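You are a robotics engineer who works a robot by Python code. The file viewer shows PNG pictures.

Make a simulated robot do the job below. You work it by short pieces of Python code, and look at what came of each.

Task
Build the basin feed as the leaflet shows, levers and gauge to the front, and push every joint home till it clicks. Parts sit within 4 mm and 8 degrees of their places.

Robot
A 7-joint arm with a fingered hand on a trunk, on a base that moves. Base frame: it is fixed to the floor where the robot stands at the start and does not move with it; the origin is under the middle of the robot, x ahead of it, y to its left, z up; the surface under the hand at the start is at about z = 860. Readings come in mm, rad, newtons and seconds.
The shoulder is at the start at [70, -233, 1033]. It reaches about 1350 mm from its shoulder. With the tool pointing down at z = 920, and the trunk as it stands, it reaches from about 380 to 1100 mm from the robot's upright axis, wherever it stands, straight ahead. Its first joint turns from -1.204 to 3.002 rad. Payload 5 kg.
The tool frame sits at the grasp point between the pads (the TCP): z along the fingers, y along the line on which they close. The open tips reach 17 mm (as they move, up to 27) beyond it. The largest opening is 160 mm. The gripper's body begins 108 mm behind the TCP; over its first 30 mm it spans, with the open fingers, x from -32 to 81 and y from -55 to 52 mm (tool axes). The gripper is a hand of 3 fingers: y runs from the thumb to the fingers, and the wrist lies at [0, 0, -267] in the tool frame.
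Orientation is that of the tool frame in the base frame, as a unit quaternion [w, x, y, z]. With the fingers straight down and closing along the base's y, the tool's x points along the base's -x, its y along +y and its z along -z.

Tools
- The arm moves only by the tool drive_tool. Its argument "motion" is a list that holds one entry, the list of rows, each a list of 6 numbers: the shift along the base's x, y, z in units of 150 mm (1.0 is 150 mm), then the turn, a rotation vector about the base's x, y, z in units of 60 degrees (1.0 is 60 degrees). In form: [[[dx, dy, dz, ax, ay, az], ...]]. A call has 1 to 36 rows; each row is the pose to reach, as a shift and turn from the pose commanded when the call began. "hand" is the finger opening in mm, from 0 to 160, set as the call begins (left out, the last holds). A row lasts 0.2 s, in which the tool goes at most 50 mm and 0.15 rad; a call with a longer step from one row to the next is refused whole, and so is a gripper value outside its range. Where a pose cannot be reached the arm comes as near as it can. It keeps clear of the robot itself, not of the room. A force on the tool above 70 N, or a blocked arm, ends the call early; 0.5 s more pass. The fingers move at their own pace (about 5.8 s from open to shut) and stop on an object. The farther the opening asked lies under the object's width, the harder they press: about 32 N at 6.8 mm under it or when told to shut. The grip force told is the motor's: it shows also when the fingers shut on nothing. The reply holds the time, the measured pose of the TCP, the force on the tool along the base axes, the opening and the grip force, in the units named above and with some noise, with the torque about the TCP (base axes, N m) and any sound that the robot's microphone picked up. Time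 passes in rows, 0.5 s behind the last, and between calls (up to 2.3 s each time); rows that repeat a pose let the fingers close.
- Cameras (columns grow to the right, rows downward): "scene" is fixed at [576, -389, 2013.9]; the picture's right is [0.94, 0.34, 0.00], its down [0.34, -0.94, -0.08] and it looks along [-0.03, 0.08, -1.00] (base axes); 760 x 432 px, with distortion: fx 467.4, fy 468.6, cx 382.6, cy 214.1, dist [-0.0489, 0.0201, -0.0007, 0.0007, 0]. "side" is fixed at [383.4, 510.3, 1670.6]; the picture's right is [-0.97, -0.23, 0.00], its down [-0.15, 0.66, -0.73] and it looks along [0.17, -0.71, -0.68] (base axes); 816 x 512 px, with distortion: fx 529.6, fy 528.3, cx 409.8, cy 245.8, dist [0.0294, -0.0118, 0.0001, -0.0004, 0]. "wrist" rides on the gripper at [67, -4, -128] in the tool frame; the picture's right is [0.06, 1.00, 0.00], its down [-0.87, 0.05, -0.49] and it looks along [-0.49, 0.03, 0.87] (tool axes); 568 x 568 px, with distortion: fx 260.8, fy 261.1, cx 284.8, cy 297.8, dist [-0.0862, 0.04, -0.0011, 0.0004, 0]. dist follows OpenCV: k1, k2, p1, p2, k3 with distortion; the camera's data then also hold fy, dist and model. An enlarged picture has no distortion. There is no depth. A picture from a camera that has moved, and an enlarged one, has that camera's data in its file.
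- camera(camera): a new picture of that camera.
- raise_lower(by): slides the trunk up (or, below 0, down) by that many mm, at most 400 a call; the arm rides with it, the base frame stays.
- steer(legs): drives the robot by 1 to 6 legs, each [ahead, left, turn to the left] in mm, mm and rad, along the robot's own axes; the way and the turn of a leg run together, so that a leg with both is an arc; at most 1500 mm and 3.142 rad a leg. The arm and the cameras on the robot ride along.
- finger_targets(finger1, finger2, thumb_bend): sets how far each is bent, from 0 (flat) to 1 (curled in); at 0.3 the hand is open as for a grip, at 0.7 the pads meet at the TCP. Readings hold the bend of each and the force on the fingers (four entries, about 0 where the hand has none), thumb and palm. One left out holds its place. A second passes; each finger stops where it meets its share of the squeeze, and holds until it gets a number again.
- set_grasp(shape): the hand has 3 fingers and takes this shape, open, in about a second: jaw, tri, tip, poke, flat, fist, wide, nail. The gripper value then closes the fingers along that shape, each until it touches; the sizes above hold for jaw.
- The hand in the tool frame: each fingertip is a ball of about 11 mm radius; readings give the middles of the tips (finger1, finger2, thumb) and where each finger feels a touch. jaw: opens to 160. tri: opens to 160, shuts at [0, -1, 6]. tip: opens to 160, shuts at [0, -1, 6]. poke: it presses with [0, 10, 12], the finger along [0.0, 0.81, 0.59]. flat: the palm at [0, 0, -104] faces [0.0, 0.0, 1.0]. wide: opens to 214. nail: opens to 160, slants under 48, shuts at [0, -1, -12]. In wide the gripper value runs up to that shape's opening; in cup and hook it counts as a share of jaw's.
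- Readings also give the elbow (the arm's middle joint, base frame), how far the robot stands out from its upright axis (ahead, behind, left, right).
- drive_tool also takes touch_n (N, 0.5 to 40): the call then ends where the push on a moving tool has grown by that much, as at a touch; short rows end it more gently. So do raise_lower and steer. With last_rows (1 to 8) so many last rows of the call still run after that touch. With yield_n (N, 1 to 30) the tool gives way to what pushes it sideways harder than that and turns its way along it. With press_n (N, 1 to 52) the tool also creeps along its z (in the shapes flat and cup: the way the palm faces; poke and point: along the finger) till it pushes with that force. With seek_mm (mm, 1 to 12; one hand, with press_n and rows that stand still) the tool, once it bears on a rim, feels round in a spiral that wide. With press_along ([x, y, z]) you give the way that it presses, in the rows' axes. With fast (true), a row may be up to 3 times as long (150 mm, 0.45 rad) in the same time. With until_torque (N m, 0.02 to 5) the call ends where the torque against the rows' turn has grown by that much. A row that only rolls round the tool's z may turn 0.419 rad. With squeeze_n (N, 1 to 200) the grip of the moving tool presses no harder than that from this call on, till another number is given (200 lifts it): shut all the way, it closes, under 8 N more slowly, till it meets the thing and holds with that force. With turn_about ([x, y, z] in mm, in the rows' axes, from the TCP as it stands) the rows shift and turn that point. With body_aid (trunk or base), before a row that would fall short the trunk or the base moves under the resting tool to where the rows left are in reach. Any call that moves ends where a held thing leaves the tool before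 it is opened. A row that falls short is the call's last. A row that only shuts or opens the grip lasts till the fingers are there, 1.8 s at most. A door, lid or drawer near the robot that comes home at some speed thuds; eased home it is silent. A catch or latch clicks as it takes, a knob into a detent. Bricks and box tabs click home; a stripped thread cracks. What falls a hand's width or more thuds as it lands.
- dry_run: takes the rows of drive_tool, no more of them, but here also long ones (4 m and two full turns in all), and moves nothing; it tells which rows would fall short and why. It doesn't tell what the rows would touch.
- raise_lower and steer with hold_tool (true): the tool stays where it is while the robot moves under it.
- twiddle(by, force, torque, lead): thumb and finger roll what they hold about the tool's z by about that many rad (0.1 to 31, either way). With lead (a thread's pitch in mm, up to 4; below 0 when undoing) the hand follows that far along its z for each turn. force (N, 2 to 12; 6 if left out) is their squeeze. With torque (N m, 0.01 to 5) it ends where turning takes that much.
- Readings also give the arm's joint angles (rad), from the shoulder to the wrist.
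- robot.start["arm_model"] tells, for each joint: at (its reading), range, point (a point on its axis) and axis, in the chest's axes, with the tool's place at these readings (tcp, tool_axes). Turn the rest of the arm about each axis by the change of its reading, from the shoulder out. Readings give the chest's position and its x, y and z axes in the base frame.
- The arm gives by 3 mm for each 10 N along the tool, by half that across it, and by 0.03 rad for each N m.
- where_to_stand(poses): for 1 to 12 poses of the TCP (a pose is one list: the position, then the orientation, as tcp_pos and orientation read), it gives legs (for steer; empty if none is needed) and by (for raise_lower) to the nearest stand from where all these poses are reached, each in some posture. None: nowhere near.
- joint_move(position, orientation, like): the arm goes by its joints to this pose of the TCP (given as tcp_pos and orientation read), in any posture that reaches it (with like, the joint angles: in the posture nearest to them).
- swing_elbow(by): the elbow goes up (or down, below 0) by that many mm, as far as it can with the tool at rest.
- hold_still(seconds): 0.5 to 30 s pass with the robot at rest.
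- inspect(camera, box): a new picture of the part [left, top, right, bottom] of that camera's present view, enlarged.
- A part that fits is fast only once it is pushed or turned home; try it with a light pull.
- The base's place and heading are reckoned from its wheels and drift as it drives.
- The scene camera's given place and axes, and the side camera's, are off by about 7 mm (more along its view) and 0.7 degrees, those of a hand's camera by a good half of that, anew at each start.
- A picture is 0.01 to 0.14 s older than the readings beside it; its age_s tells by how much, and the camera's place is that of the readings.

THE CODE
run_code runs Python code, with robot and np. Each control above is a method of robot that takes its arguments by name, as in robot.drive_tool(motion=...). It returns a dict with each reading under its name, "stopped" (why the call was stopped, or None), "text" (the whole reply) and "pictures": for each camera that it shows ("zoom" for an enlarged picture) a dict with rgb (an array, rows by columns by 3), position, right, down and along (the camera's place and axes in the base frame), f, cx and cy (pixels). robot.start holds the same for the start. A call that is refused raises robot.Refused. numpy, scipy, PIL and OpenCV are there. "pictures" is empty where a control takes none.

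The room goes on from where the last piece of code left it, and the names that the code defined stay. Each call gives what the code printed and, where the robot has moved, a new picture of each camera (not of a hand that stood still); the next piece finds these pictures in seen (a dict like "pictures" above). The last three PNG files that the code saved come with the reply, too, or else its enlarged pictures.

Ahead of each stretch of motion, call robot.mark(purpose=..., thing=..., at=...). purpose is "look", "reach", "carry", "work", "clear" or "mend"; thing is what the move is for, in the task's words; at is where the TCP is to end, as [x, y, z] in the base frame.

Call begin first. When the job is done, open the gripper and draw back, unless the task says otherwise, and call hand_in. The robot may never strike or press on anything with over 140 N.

Request:
begin()

```text
The code runs in /workdir/runs/start0.
time: 0.0
tcp_pos: [466.1, -650.7, 1178.6]
orientation: [-0.001, 0.0, 1.0, 0.0]
ft_force: [0.7, 0.3, -0.4]
torque: [-0.04, 0.02, 0.02]
width: 159.7
grip_force: 0.1
shape: jaw
bend: [0.3, 0.3, 0.3]
finger forces: [0.0, 0.0, 0.1, 0.0, 0.0, 0.0]
fingertips: [[15.0, 89.4, 7.5], [-13.9, 90.0, 6.4], [0.4, -92.4, 4.8]]
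joint angles: [0.164, 2.553, -0.12, 1.761, -1.463, 0.963, 0.096]
elbow: [29.2, -549.3, 1499.1]
trunk travel left (down, up): [-423.0, 517.0]
robot x, y, heading: [4.8, 2.4, -0.002]
stands out: [511.0, 280.0, 280.0, 758.0]
chest position: [1.4, -5.6, 1032.0]
chest axes: [[1.0, 0.0, -0.0017], [0.0, 1.0, 0.0051], [0.0017, -0.0051, 1.0]]
at 0 s; pictures: scene, wrist, side
```

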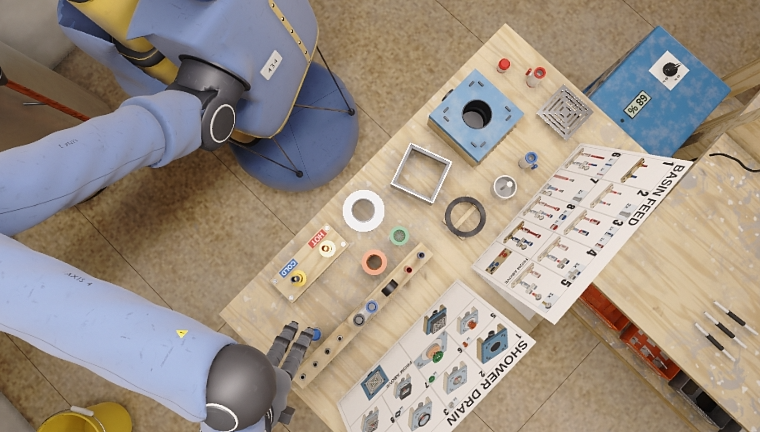

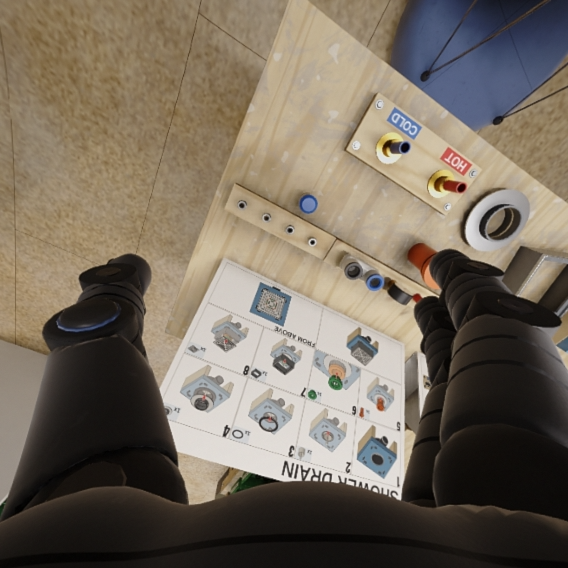

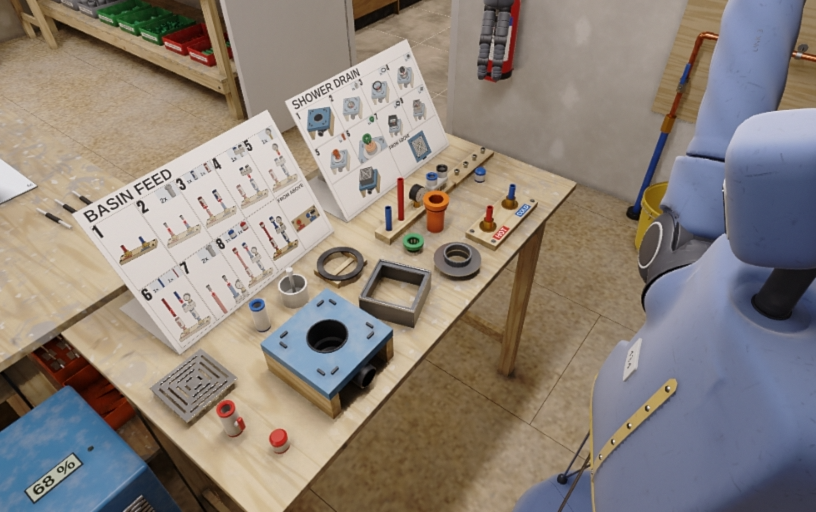

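```python
from PIL import Image
import cv2, json
print(robot.start.keys())
print(robot.start['arm_model'])
def sv(p,name,scale=1):
    im=Image.fromarray(p['rgb'])
    if scale!=1: im=im.resize((int(im.width*scale),int(im.height*scale)),Image.LANCZOS)
    im.save(name)
r=robot.inspect(camera='side',box=[60,100,340,360])
print({k:v for k,v in r['pictures']['zoom'].items() if k!='rgb'}, r['pictures']['zoom']['rgb'].shape)
sv(r['pictures']['zoom'],'a.png')
r=robot.inspect(camera='scene',box=[470,130,700,330])
sv(r['pictures']['zoom'],'b.png')
```

```text
dict_keys(['stopped', 'text', 'time', 'tcp_pos', 'orientation', 'ft_force', 'torque', 'width', 'grip_force', 'shape', 'bend', 'finger forces', 'fingertips', 'joint angles', 'elbow', 'trunk travel left (down, up)', 'robot x, y, heading', 'stands out', 'chest position', 'chest axes', 'pictures', 'arm_model'])
{'at': [0.16371, 2.55254, -0.12095, 1.76139, -1.46171, 0.9636, 0.09669], 'range': [[-1.15192, 2.96706], [-0.40143, 2.56563], [-2.56563, 2.56563], [0.03491, 2.51327], [-1.46608, 1.46608], [-2.00713, 2.00713], [-3.00197, 3.00197]], 'point': [[68.3, -140.0, 1.4], [68.3, -227.9, 1.8], [45.2, -320.8, 140.5], [28.8, -541.3, 467.7], [454.2, -559.7, 473.4], [461.8, -637.2, 420.4], [461.9, -637.7, 365.4]], 'axis': [[0.0, -1.0, 0.0051], [-0.9864, -0.0008, -0.1645], [-0.1368, -0.5513, 0.823], [0.0282, 0.8283, 0.5596], [0.0533, -0.5602, 0.8266], [0.9953, 0.0966, 0.0013], [0.0022, -0.0093, -1.0]], 'slides': [False, False, False, False, False, False, False], 'tcp': [462.4, -639.7, 153.7], 'tool_axes': [[-1.0, -0.0001, -0.0022], [-0.0001, 1.0, -0.0093], [0.0022, -0.0093, -1.0]]}
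{'position': array([ 383.4,  510.3, 1670.6]), 'right': array([-0.974 , -0.2265,  0.    ]), 'down': array([-0.1543,  0.6637, -0.7319]), 'along': array([ 0.1658, -0.7129, -0.6814]), 'f': 1038.8, 'cx': 815.3, 'cy': 285.7, 'age_s': 0.093} (510, 816, 3)
at 0 s; pictures: a.png, b.png
```

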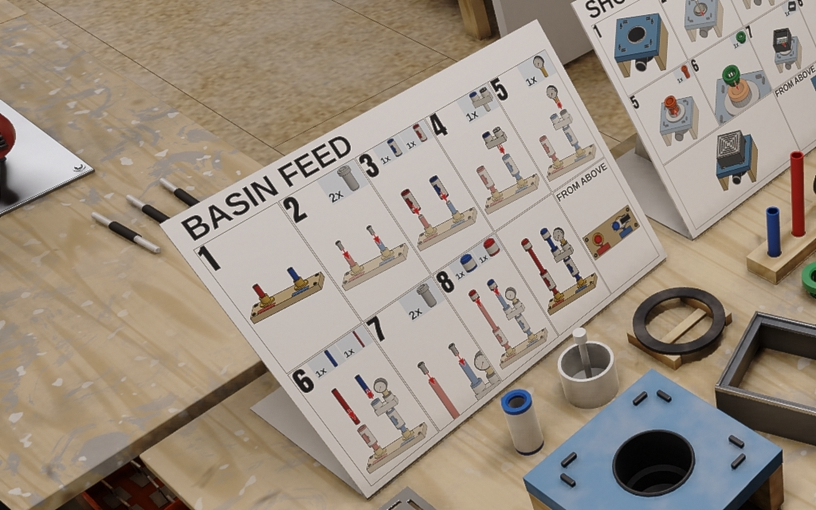

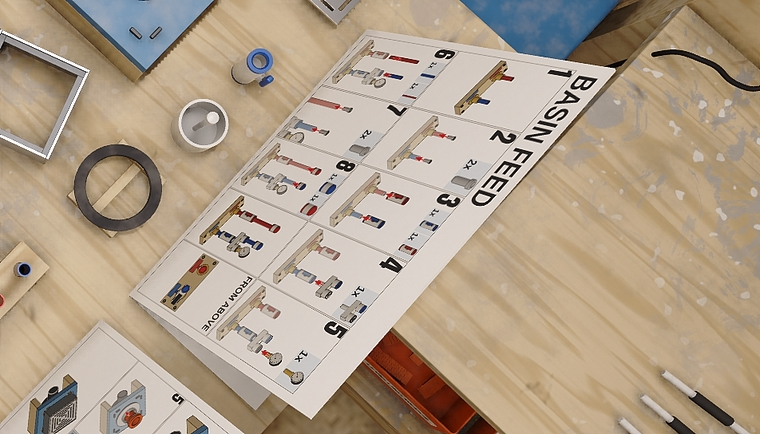

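```python
def zoom(cam,box):
    return robot.inspect(camera=cam,box=[float(b) for b in box])['pictures']['zoom']
def ray(p,u,v):
    if 'dist' in p and p.get('dist') is not None:
        K=np.array([[p['f'],0,p['cx']],[0,p.get('fy',p['f']),p['cy']],[0,0,1]])
        xy=cv2.undistortPointsIter(np.array([[[u,v]]],float),K,np.array(p['dist'],float),None,None,(3,100,1e-9))[0,0]
    else:
        xy=[(u-p['cx'])/p['f'],(v-p['cy'])/p['f']]
    d=np.array(p['right'])*xy[0]+np.array(p['down'])*xy[1]+np.array(p['along'])
    return np.array(p['position'],float),d/np.linalg.norm(d)
def proj(p,X):
    X=np.atleast_2d(np.array(X,float))-np.array(p['position'])
    c=np.stack([X@np.array(p['right']),X@np.array(p['down']),X@np.array(p['along'])],1)
    x=c[:,0]/c[:,2];y=c[:,1]/c[:,2]
    if p.get('dist') is not None:
        k1,k2,p1,p2,k3=p['dist'];r2=x*x+y*y;s=1+k1*r2+k2*r2**2+k3*r2**3
        x,y=x*s+2*p1*x*y+p2*(r2+2*x*x),y*s+p1*(r2+2*y*y)+2*p2*x*y
    return np.stack([x*p['f']+p['cx'],y*p.get('fy',p['f'])+p['cy']],1)
def onz(p,u,v,z):
    o,d=ray(p,u,v);return o+d*(z-o[2])/d[2]
def tri(*rays):
    A=np.zeros((3,3));b=np.zeros(3)
    for o,d in rays:
        M=np.eye(3)-np.outer(d,d);A+=M;b+=M@o
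    X=np.linalg.solve(A,b)
    return X,[round(float(np.linalg.norm(np.cross(X-o,d))),1) for o,d in rays]
S0=robot.start['pictures']
for k in S0: print(k,{a:b for a,b in S0[k].items() if a!='rgb'})
cs=[((74,213),(693,161)),((268,111),(555,324)),((334,232),(472,268)),((180,354),(582,144))]
C=[]
for a,b in cs:
    X,e=tri(ray(S0['side'],*a),ray(S0['scene'],*b));print(X.round(1),e);C.append(X)
C=np.array(C)
def mosaic(cam,boxes,P,W,H):
    acc=np.zeros((H,W,3));w=np.zeros((H,W))
    for bx in boxes:
        z=zoom(cam,bx)
        uv=proj(z,P).astype(np.float32).reshape(H,W,2)
        im=cv2.remap(z['rgb'],uv[...,0],uv[...,1],cv2.INTER_CUBIC)
        h_,w_=z['rgb'].shape[:2]
        m=np.clip(np.minimum(np.minimum(uv[...,0],w_-1-uv[...,0]),np.minimum(uv[...,1],h_-1-uv[...,1]))-2,0,30)
        acc+=im*m[...,None];w+=m
    return (acc/np.maximum(w,1e-6)[...,None]).clip(0,255).astype(np.uint8)
W,H=2000,1400
s,t=np.meshgrid(np.linspace(-.02,1.02,W),np.linspace(-.02,1.02,H))
P=((1-s)*(1-t))[...,None]*C[0]+(s*(1-t))[...,None]*C[1]+(s*t)[...,None]*C[2]+((1-s)*t)[...,None]*C[3]
P=P.reshape(-1,3)
boxes=[[x,y,x+136,y+85] for x in (65,140,210) for y in (105,160,220,275)]
L=mosaic('side',boxes,P,W,H)
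Image.fromarray(L[150:800,:1250]).save('a.png')
Image.fromarray(L[150:800,800:]).save('b.png')
Image.fromarray(L[750:,:]).save('c.png')
```

```text
scene {'position': array([ 576. , -389. , 2013.9]), 'right': array([0.9389, 0.3441, 0.    ]), 'down': array([ 0.3429, -0.9358, -0.0822]), 'along': array([-0.0283,  0.0772, -0.9966]), 'f': 467.4, 'cx': 382.6, 'cy': 214.1, 'fy': 468.6, 'dist': array([-0.0489,  0.0201, -0.0007,  0.0007,  0.    ]), 'model': 'radial', 'age_s': 0.111}
wrist {'position': array([ 399.1, -655.8, 1306.9]), 'right': array([-0.0611,  0.9982,  0.0011]), 'down': array([0.8695, 0.0526, 0.4911]), 'along': array([ 0.4901,  0.0309, -0.8711]), 'f': 260.8, 'cx': 284.8, 'cy': 297.8, 'fy': 261.1, 'dist': array([-0.0862,  0.04  , -0.0011,  0.0004,  0.    ]), 'model': 'radial', 'age_s': 0.048}
side {'position': array([ 383.4,  510.3, 1670.6]), 'right': array([-0.974 , -0.2265,  0.    ]), 'down': array([-0.1543,  0.6637, -0.7319]), 'along': array([ 0.1658, -0.7129, -0.6814]), 'f': 529.6, 'cx': 409.8, 'cy': 245.8, 'fy': 528.3, 'dist': array([ 0.0294, -0.0118,  0.0001, -0.0004,  0.    ]), 'model': 'radial', 'age_s': 0.093}
[1076.2  -18.6 1122.5] [10.7, 10.7]
[ 916.5 -407.2 1119.4] [13.1, 13.1]
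[ 781.7 -352.1  851.5] [15.4, 15.4]
[945.3  37.5 851.4] [13.3, 13.3]
at 0 s; pictures: a.png, b.png, c.png
```

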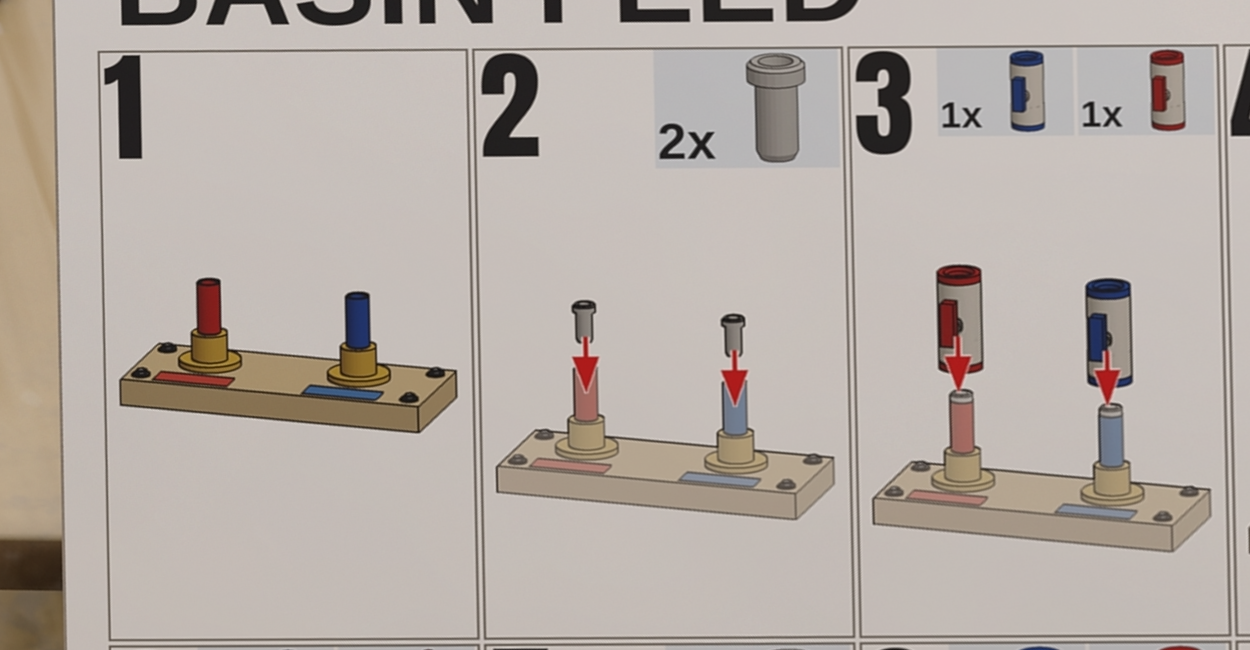

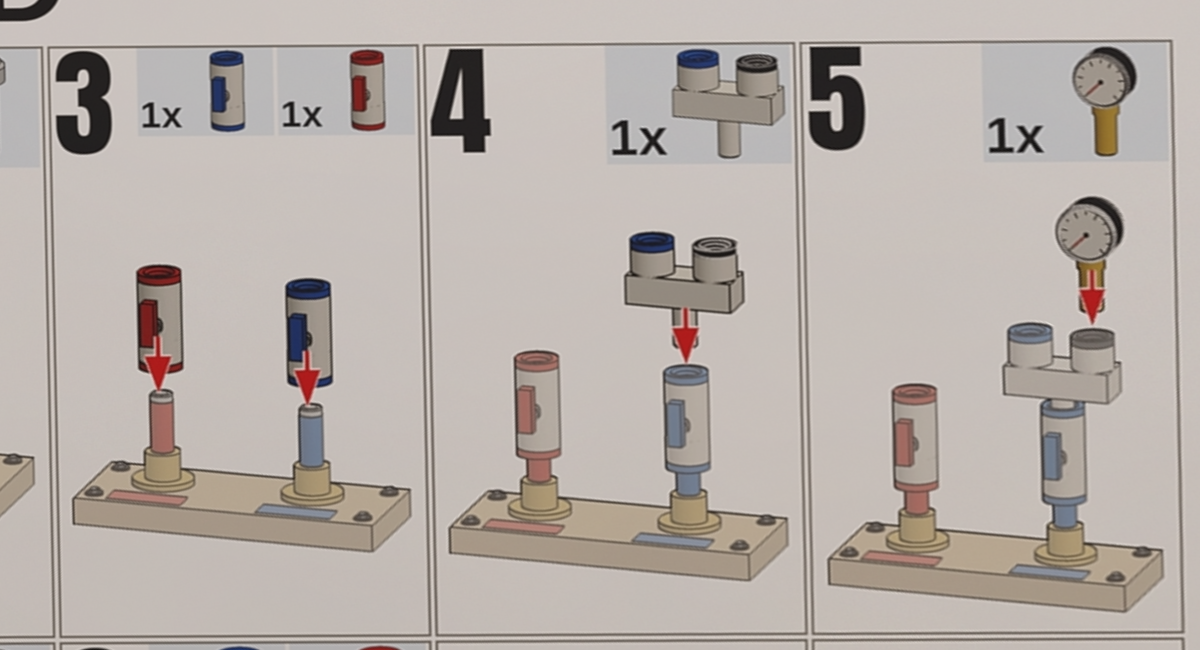

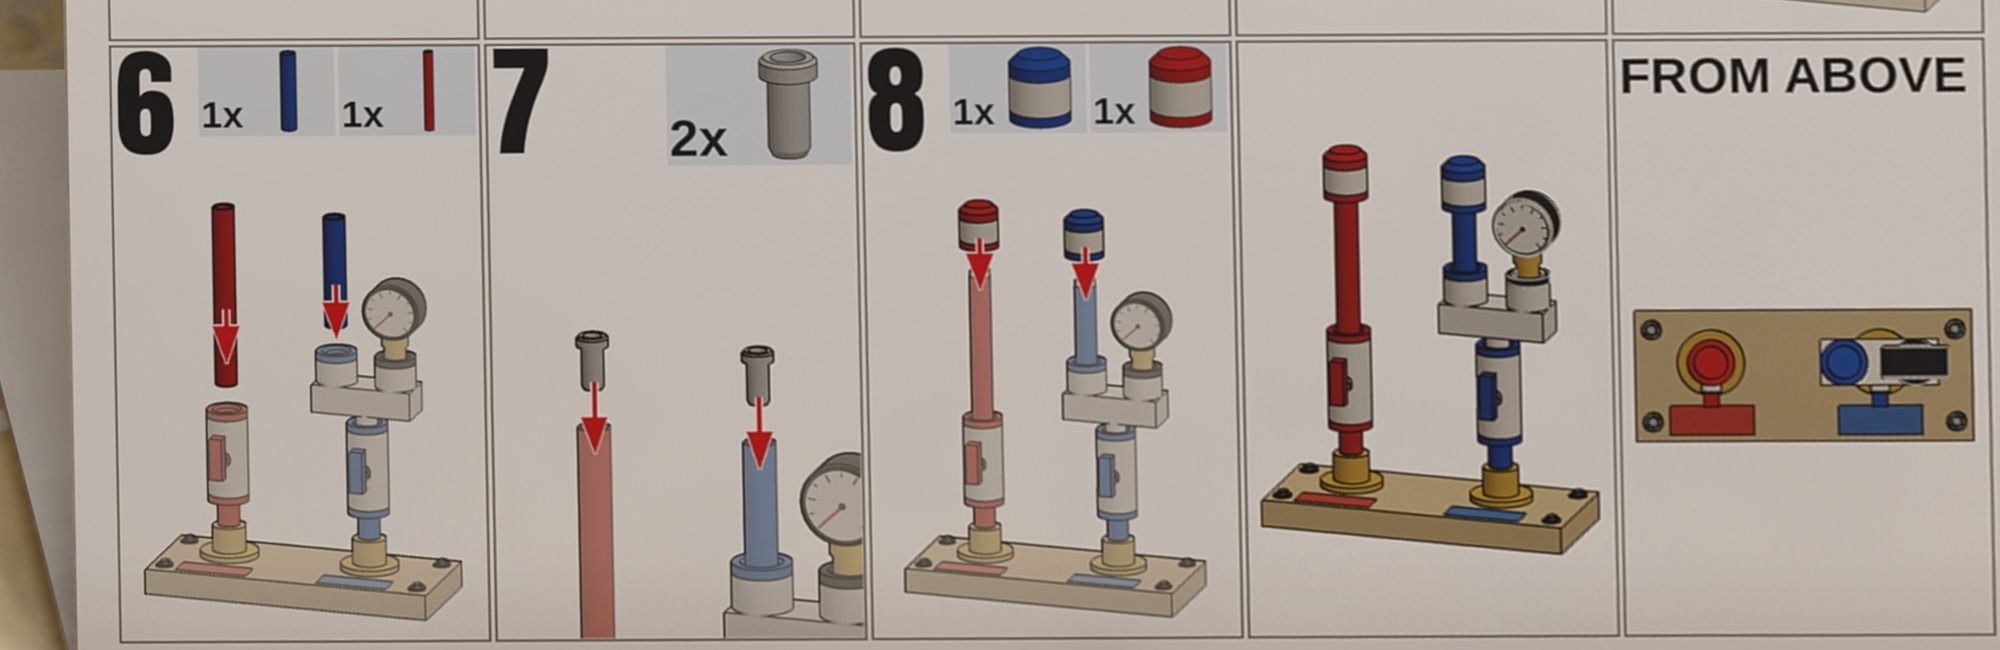

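```python
Z={}
Z['side_rack']=zoom('side',[365,140,505,245]); sv(Z['side_rack'],'a.png',1.5)
Z['side_base']=zoom('side',[430,165,566,255]); sv(Z['side_base'],'b.png',1.5)
Z['side_rack2']=zoom('side',[400,135,510,205]); sv(Z['side_rack2'],'c.png',1.5)
```

```text
at 0 s; pictures: a.png, b.png, c.png
```

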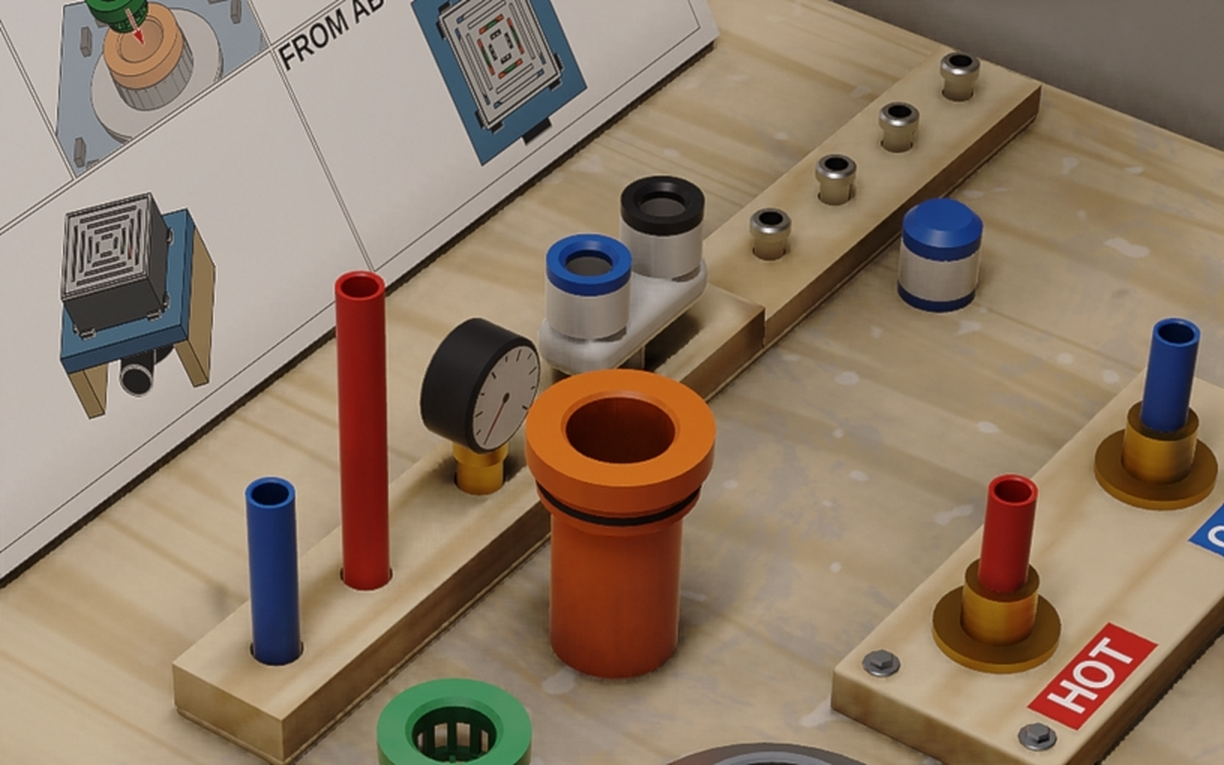

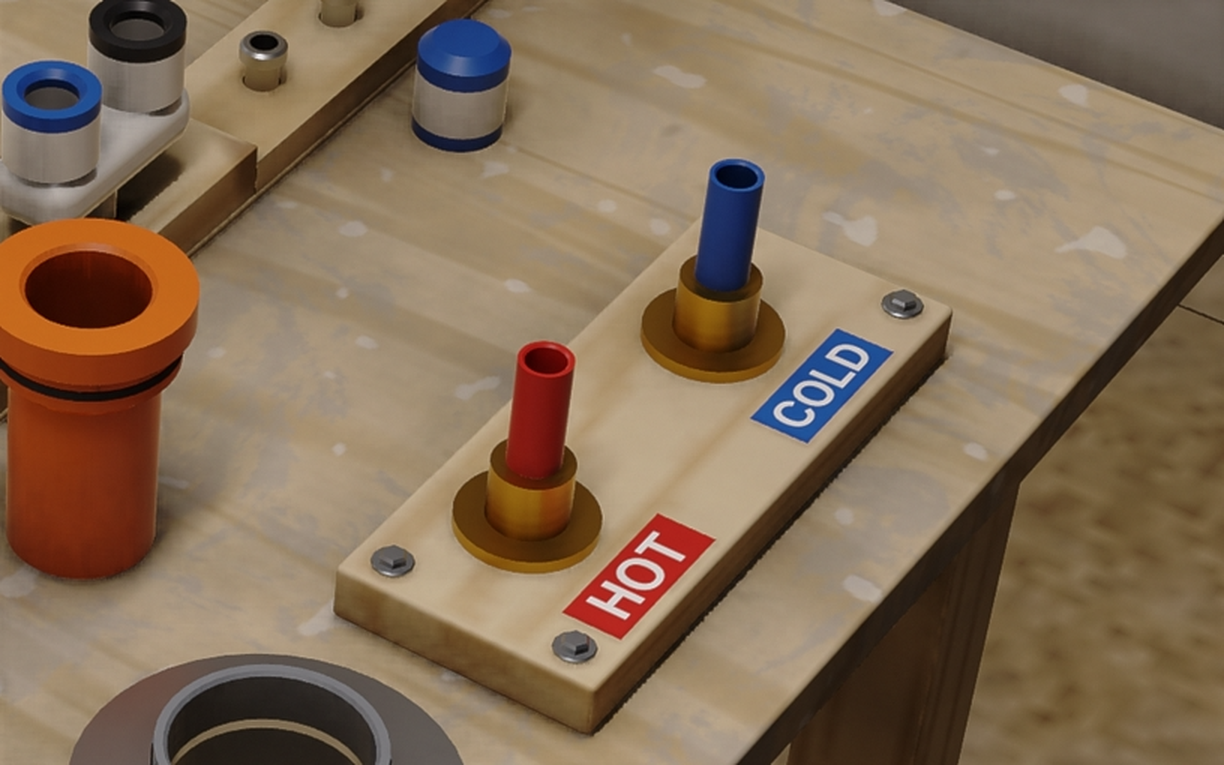

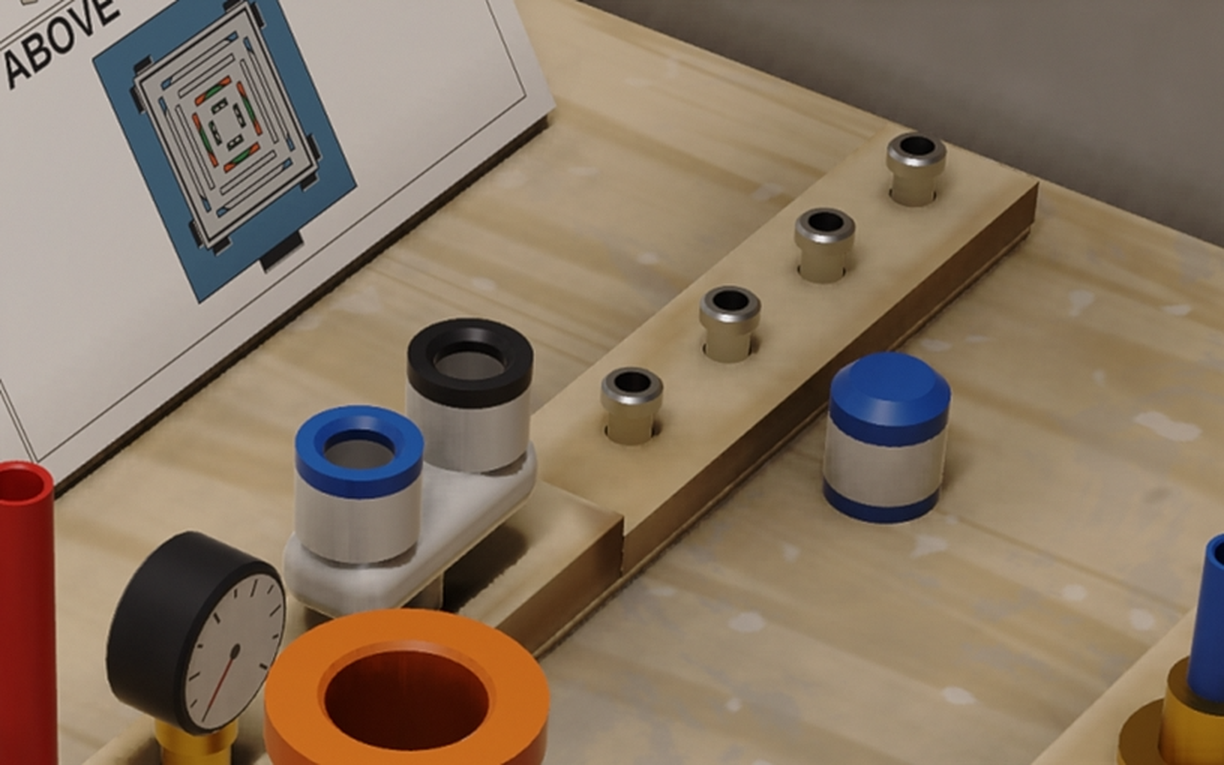

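```python
Z['sc_rack']=zoom('scene',[325,235,450,335]); sv(Z['sc_rack'],'a.png',1.5)
Z['sc_base']=zoom('scene',[255,218,370,305]); sv(Z['sc_base'],'b.png',1.5)
Z['sc_ins']=zoom('scene',[275,312,375,392]); sv(Z['sc_ins'],'c.png',1.5)
```

```text
at 0 s; pictures: a.png, b.png, c.png
```

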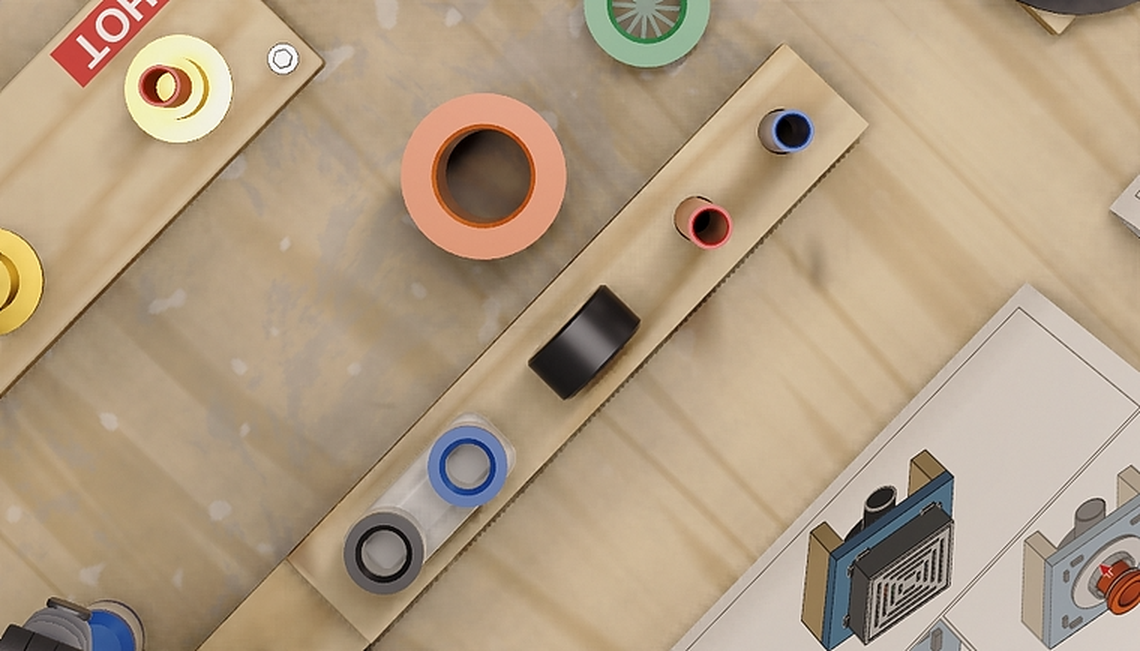

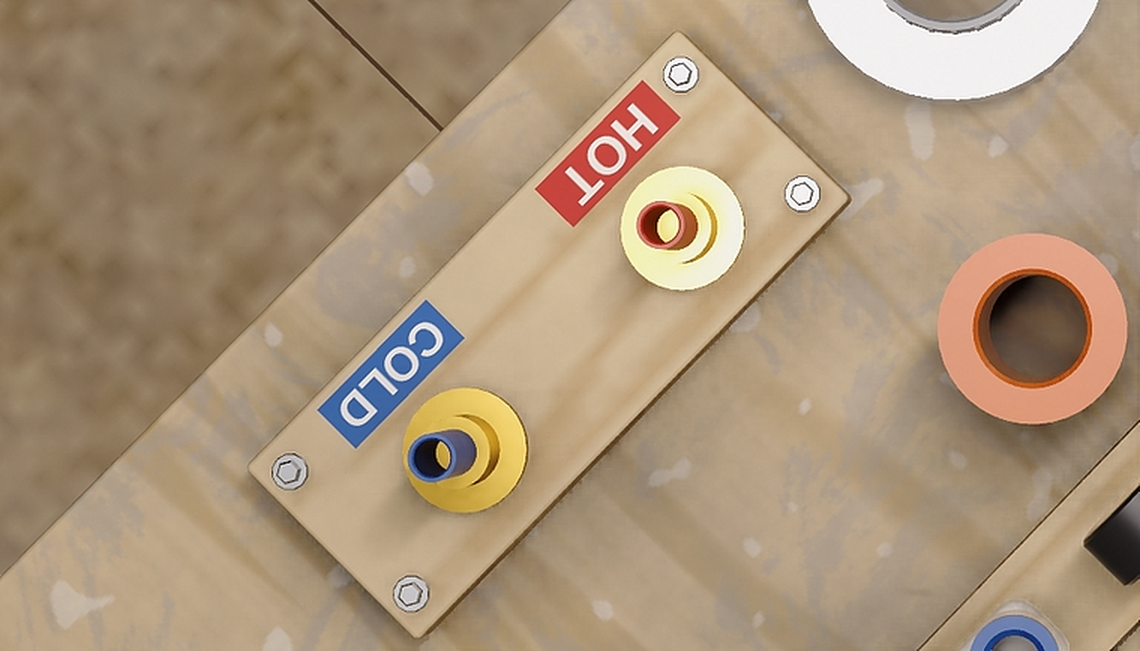

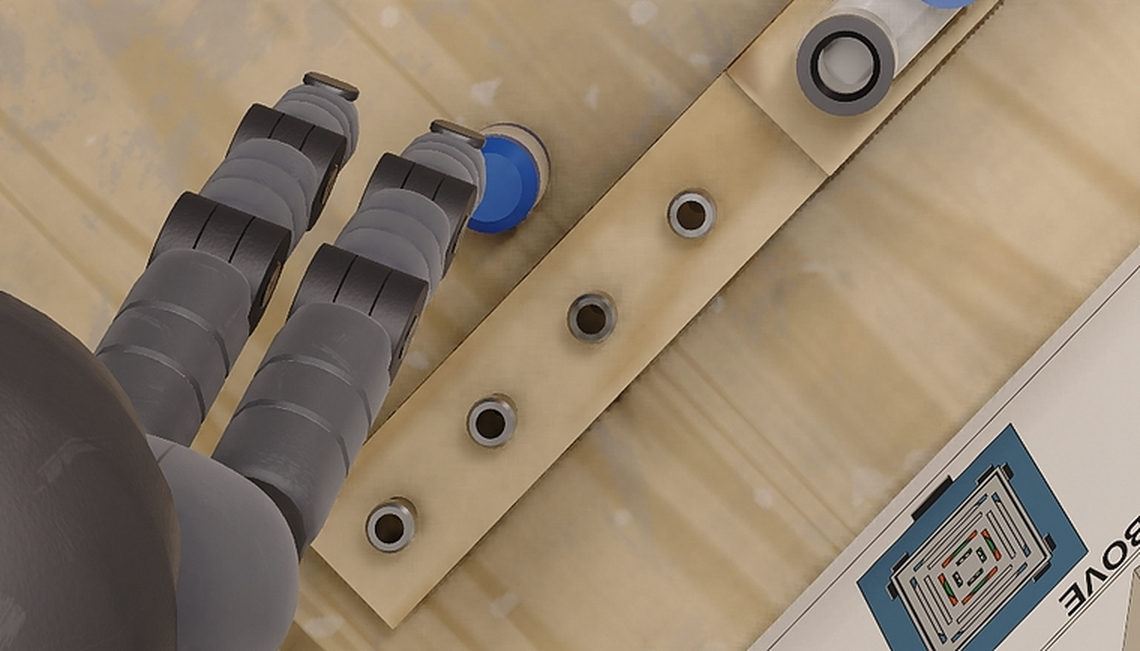

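```python
Z['w_base']=zoom('wrist',[340,85,485,230]); sv(Z['w_base'],'a.png',1.5)
Z['w_ins']=zoom('wrist',[220,160,340,280]); sv(Z['w_ins'],'b.png',1.5)
Z['w_rack']=zoom('wrist',[325,225,430,330]); sv(Z['w_rack'],'c.png',1.5)
```

```text
at 0 s; pictures: a.png, b.png, c.png
```

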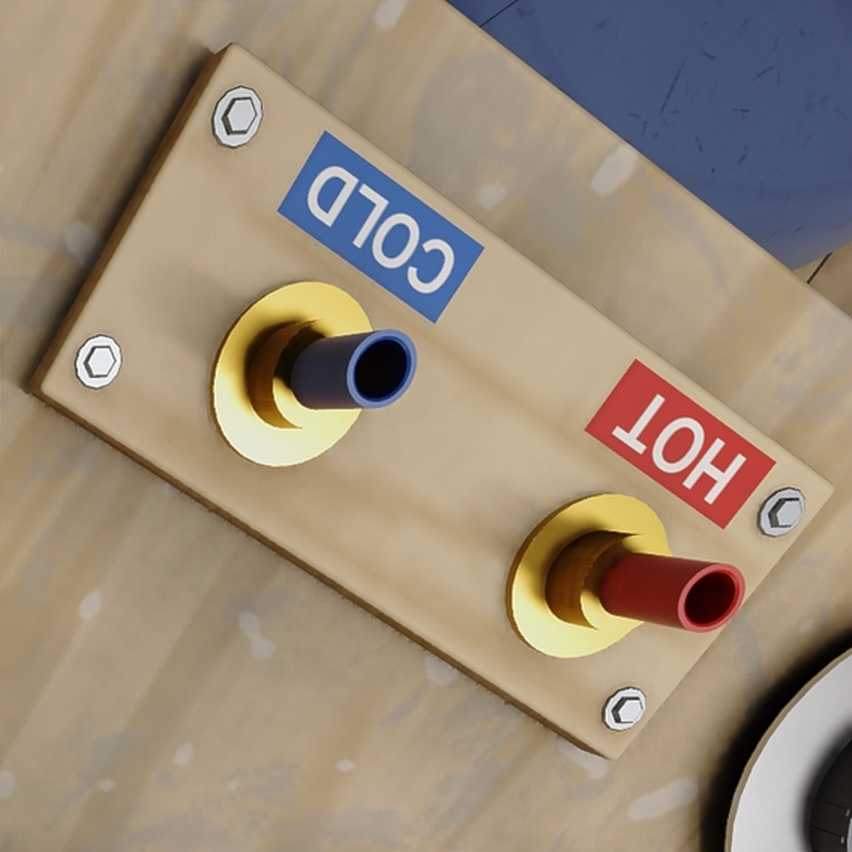

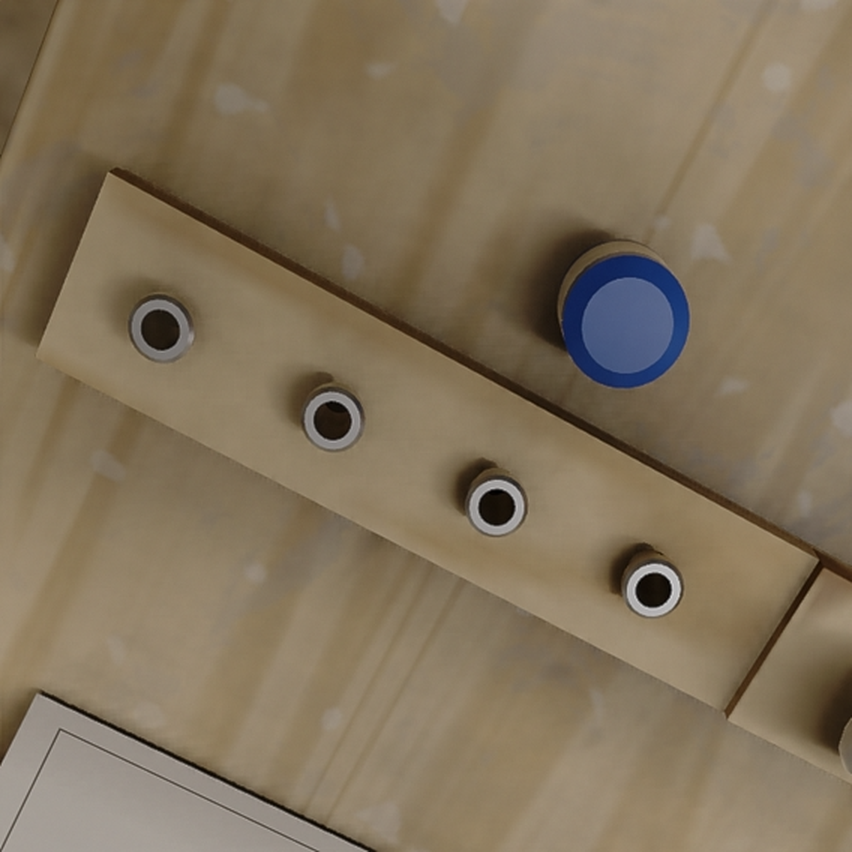

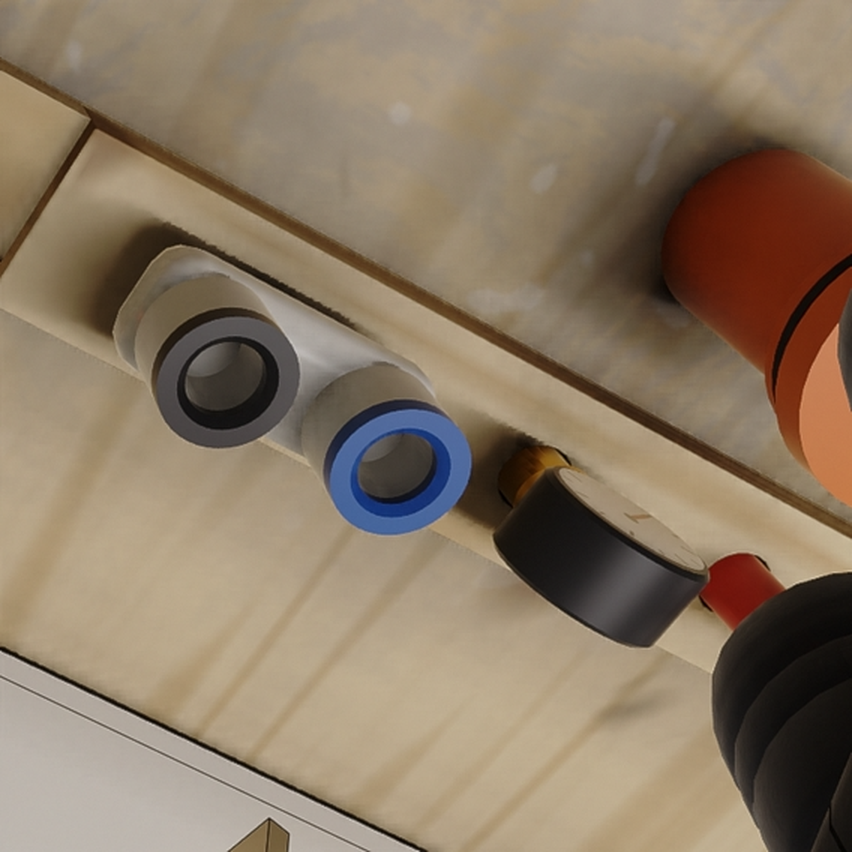

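```python
Z['sc_red']=zoom('scene',[480,40,570,105]); Z['sc_blue']=zoom('scene',[485,135,575,200])
Image.fromarray(np.vstack([Z['sc_red']['rgb'],Z['sc_blue']['rgb']])).save('a.png')
Z['side_red']=zoom('side',[195,385,315,465]); sv(Z['side_red'],'b.png',1.5)
Z['side_blue']=zoom('side',[215,265,335,345]); sv(Z['side_blue'],'c.png',1.5)
for k in Z: print(k,Z[k]['rgb'].shape,Z[k]['f'])
```

```text
side_rack (510, 816, 3) 2569.1
side_base (510, 816, 3) 2995.0
side_rack2 (510, 816, 3) 3853.7
sc_rack (434, 760, 3) 2024.8
sc_base (434, 760, 3) 2323.7
sc_ins (434, 760, 3) 2494.7
w_base (568, 568, 3) 963.7
w_ins (568, 568, 3) 1201.4
w_rack (568, 568, 3) 1359.4
sc_red (434, 760, 3) 3057.4
sc_blue (434, 760, 3) 3104.1
side_red (510, 816, 3) 3381.0
side_blue (510, 816, 3) 3374.0
at 0 s; pictures: a.png, b.png, c.png
```

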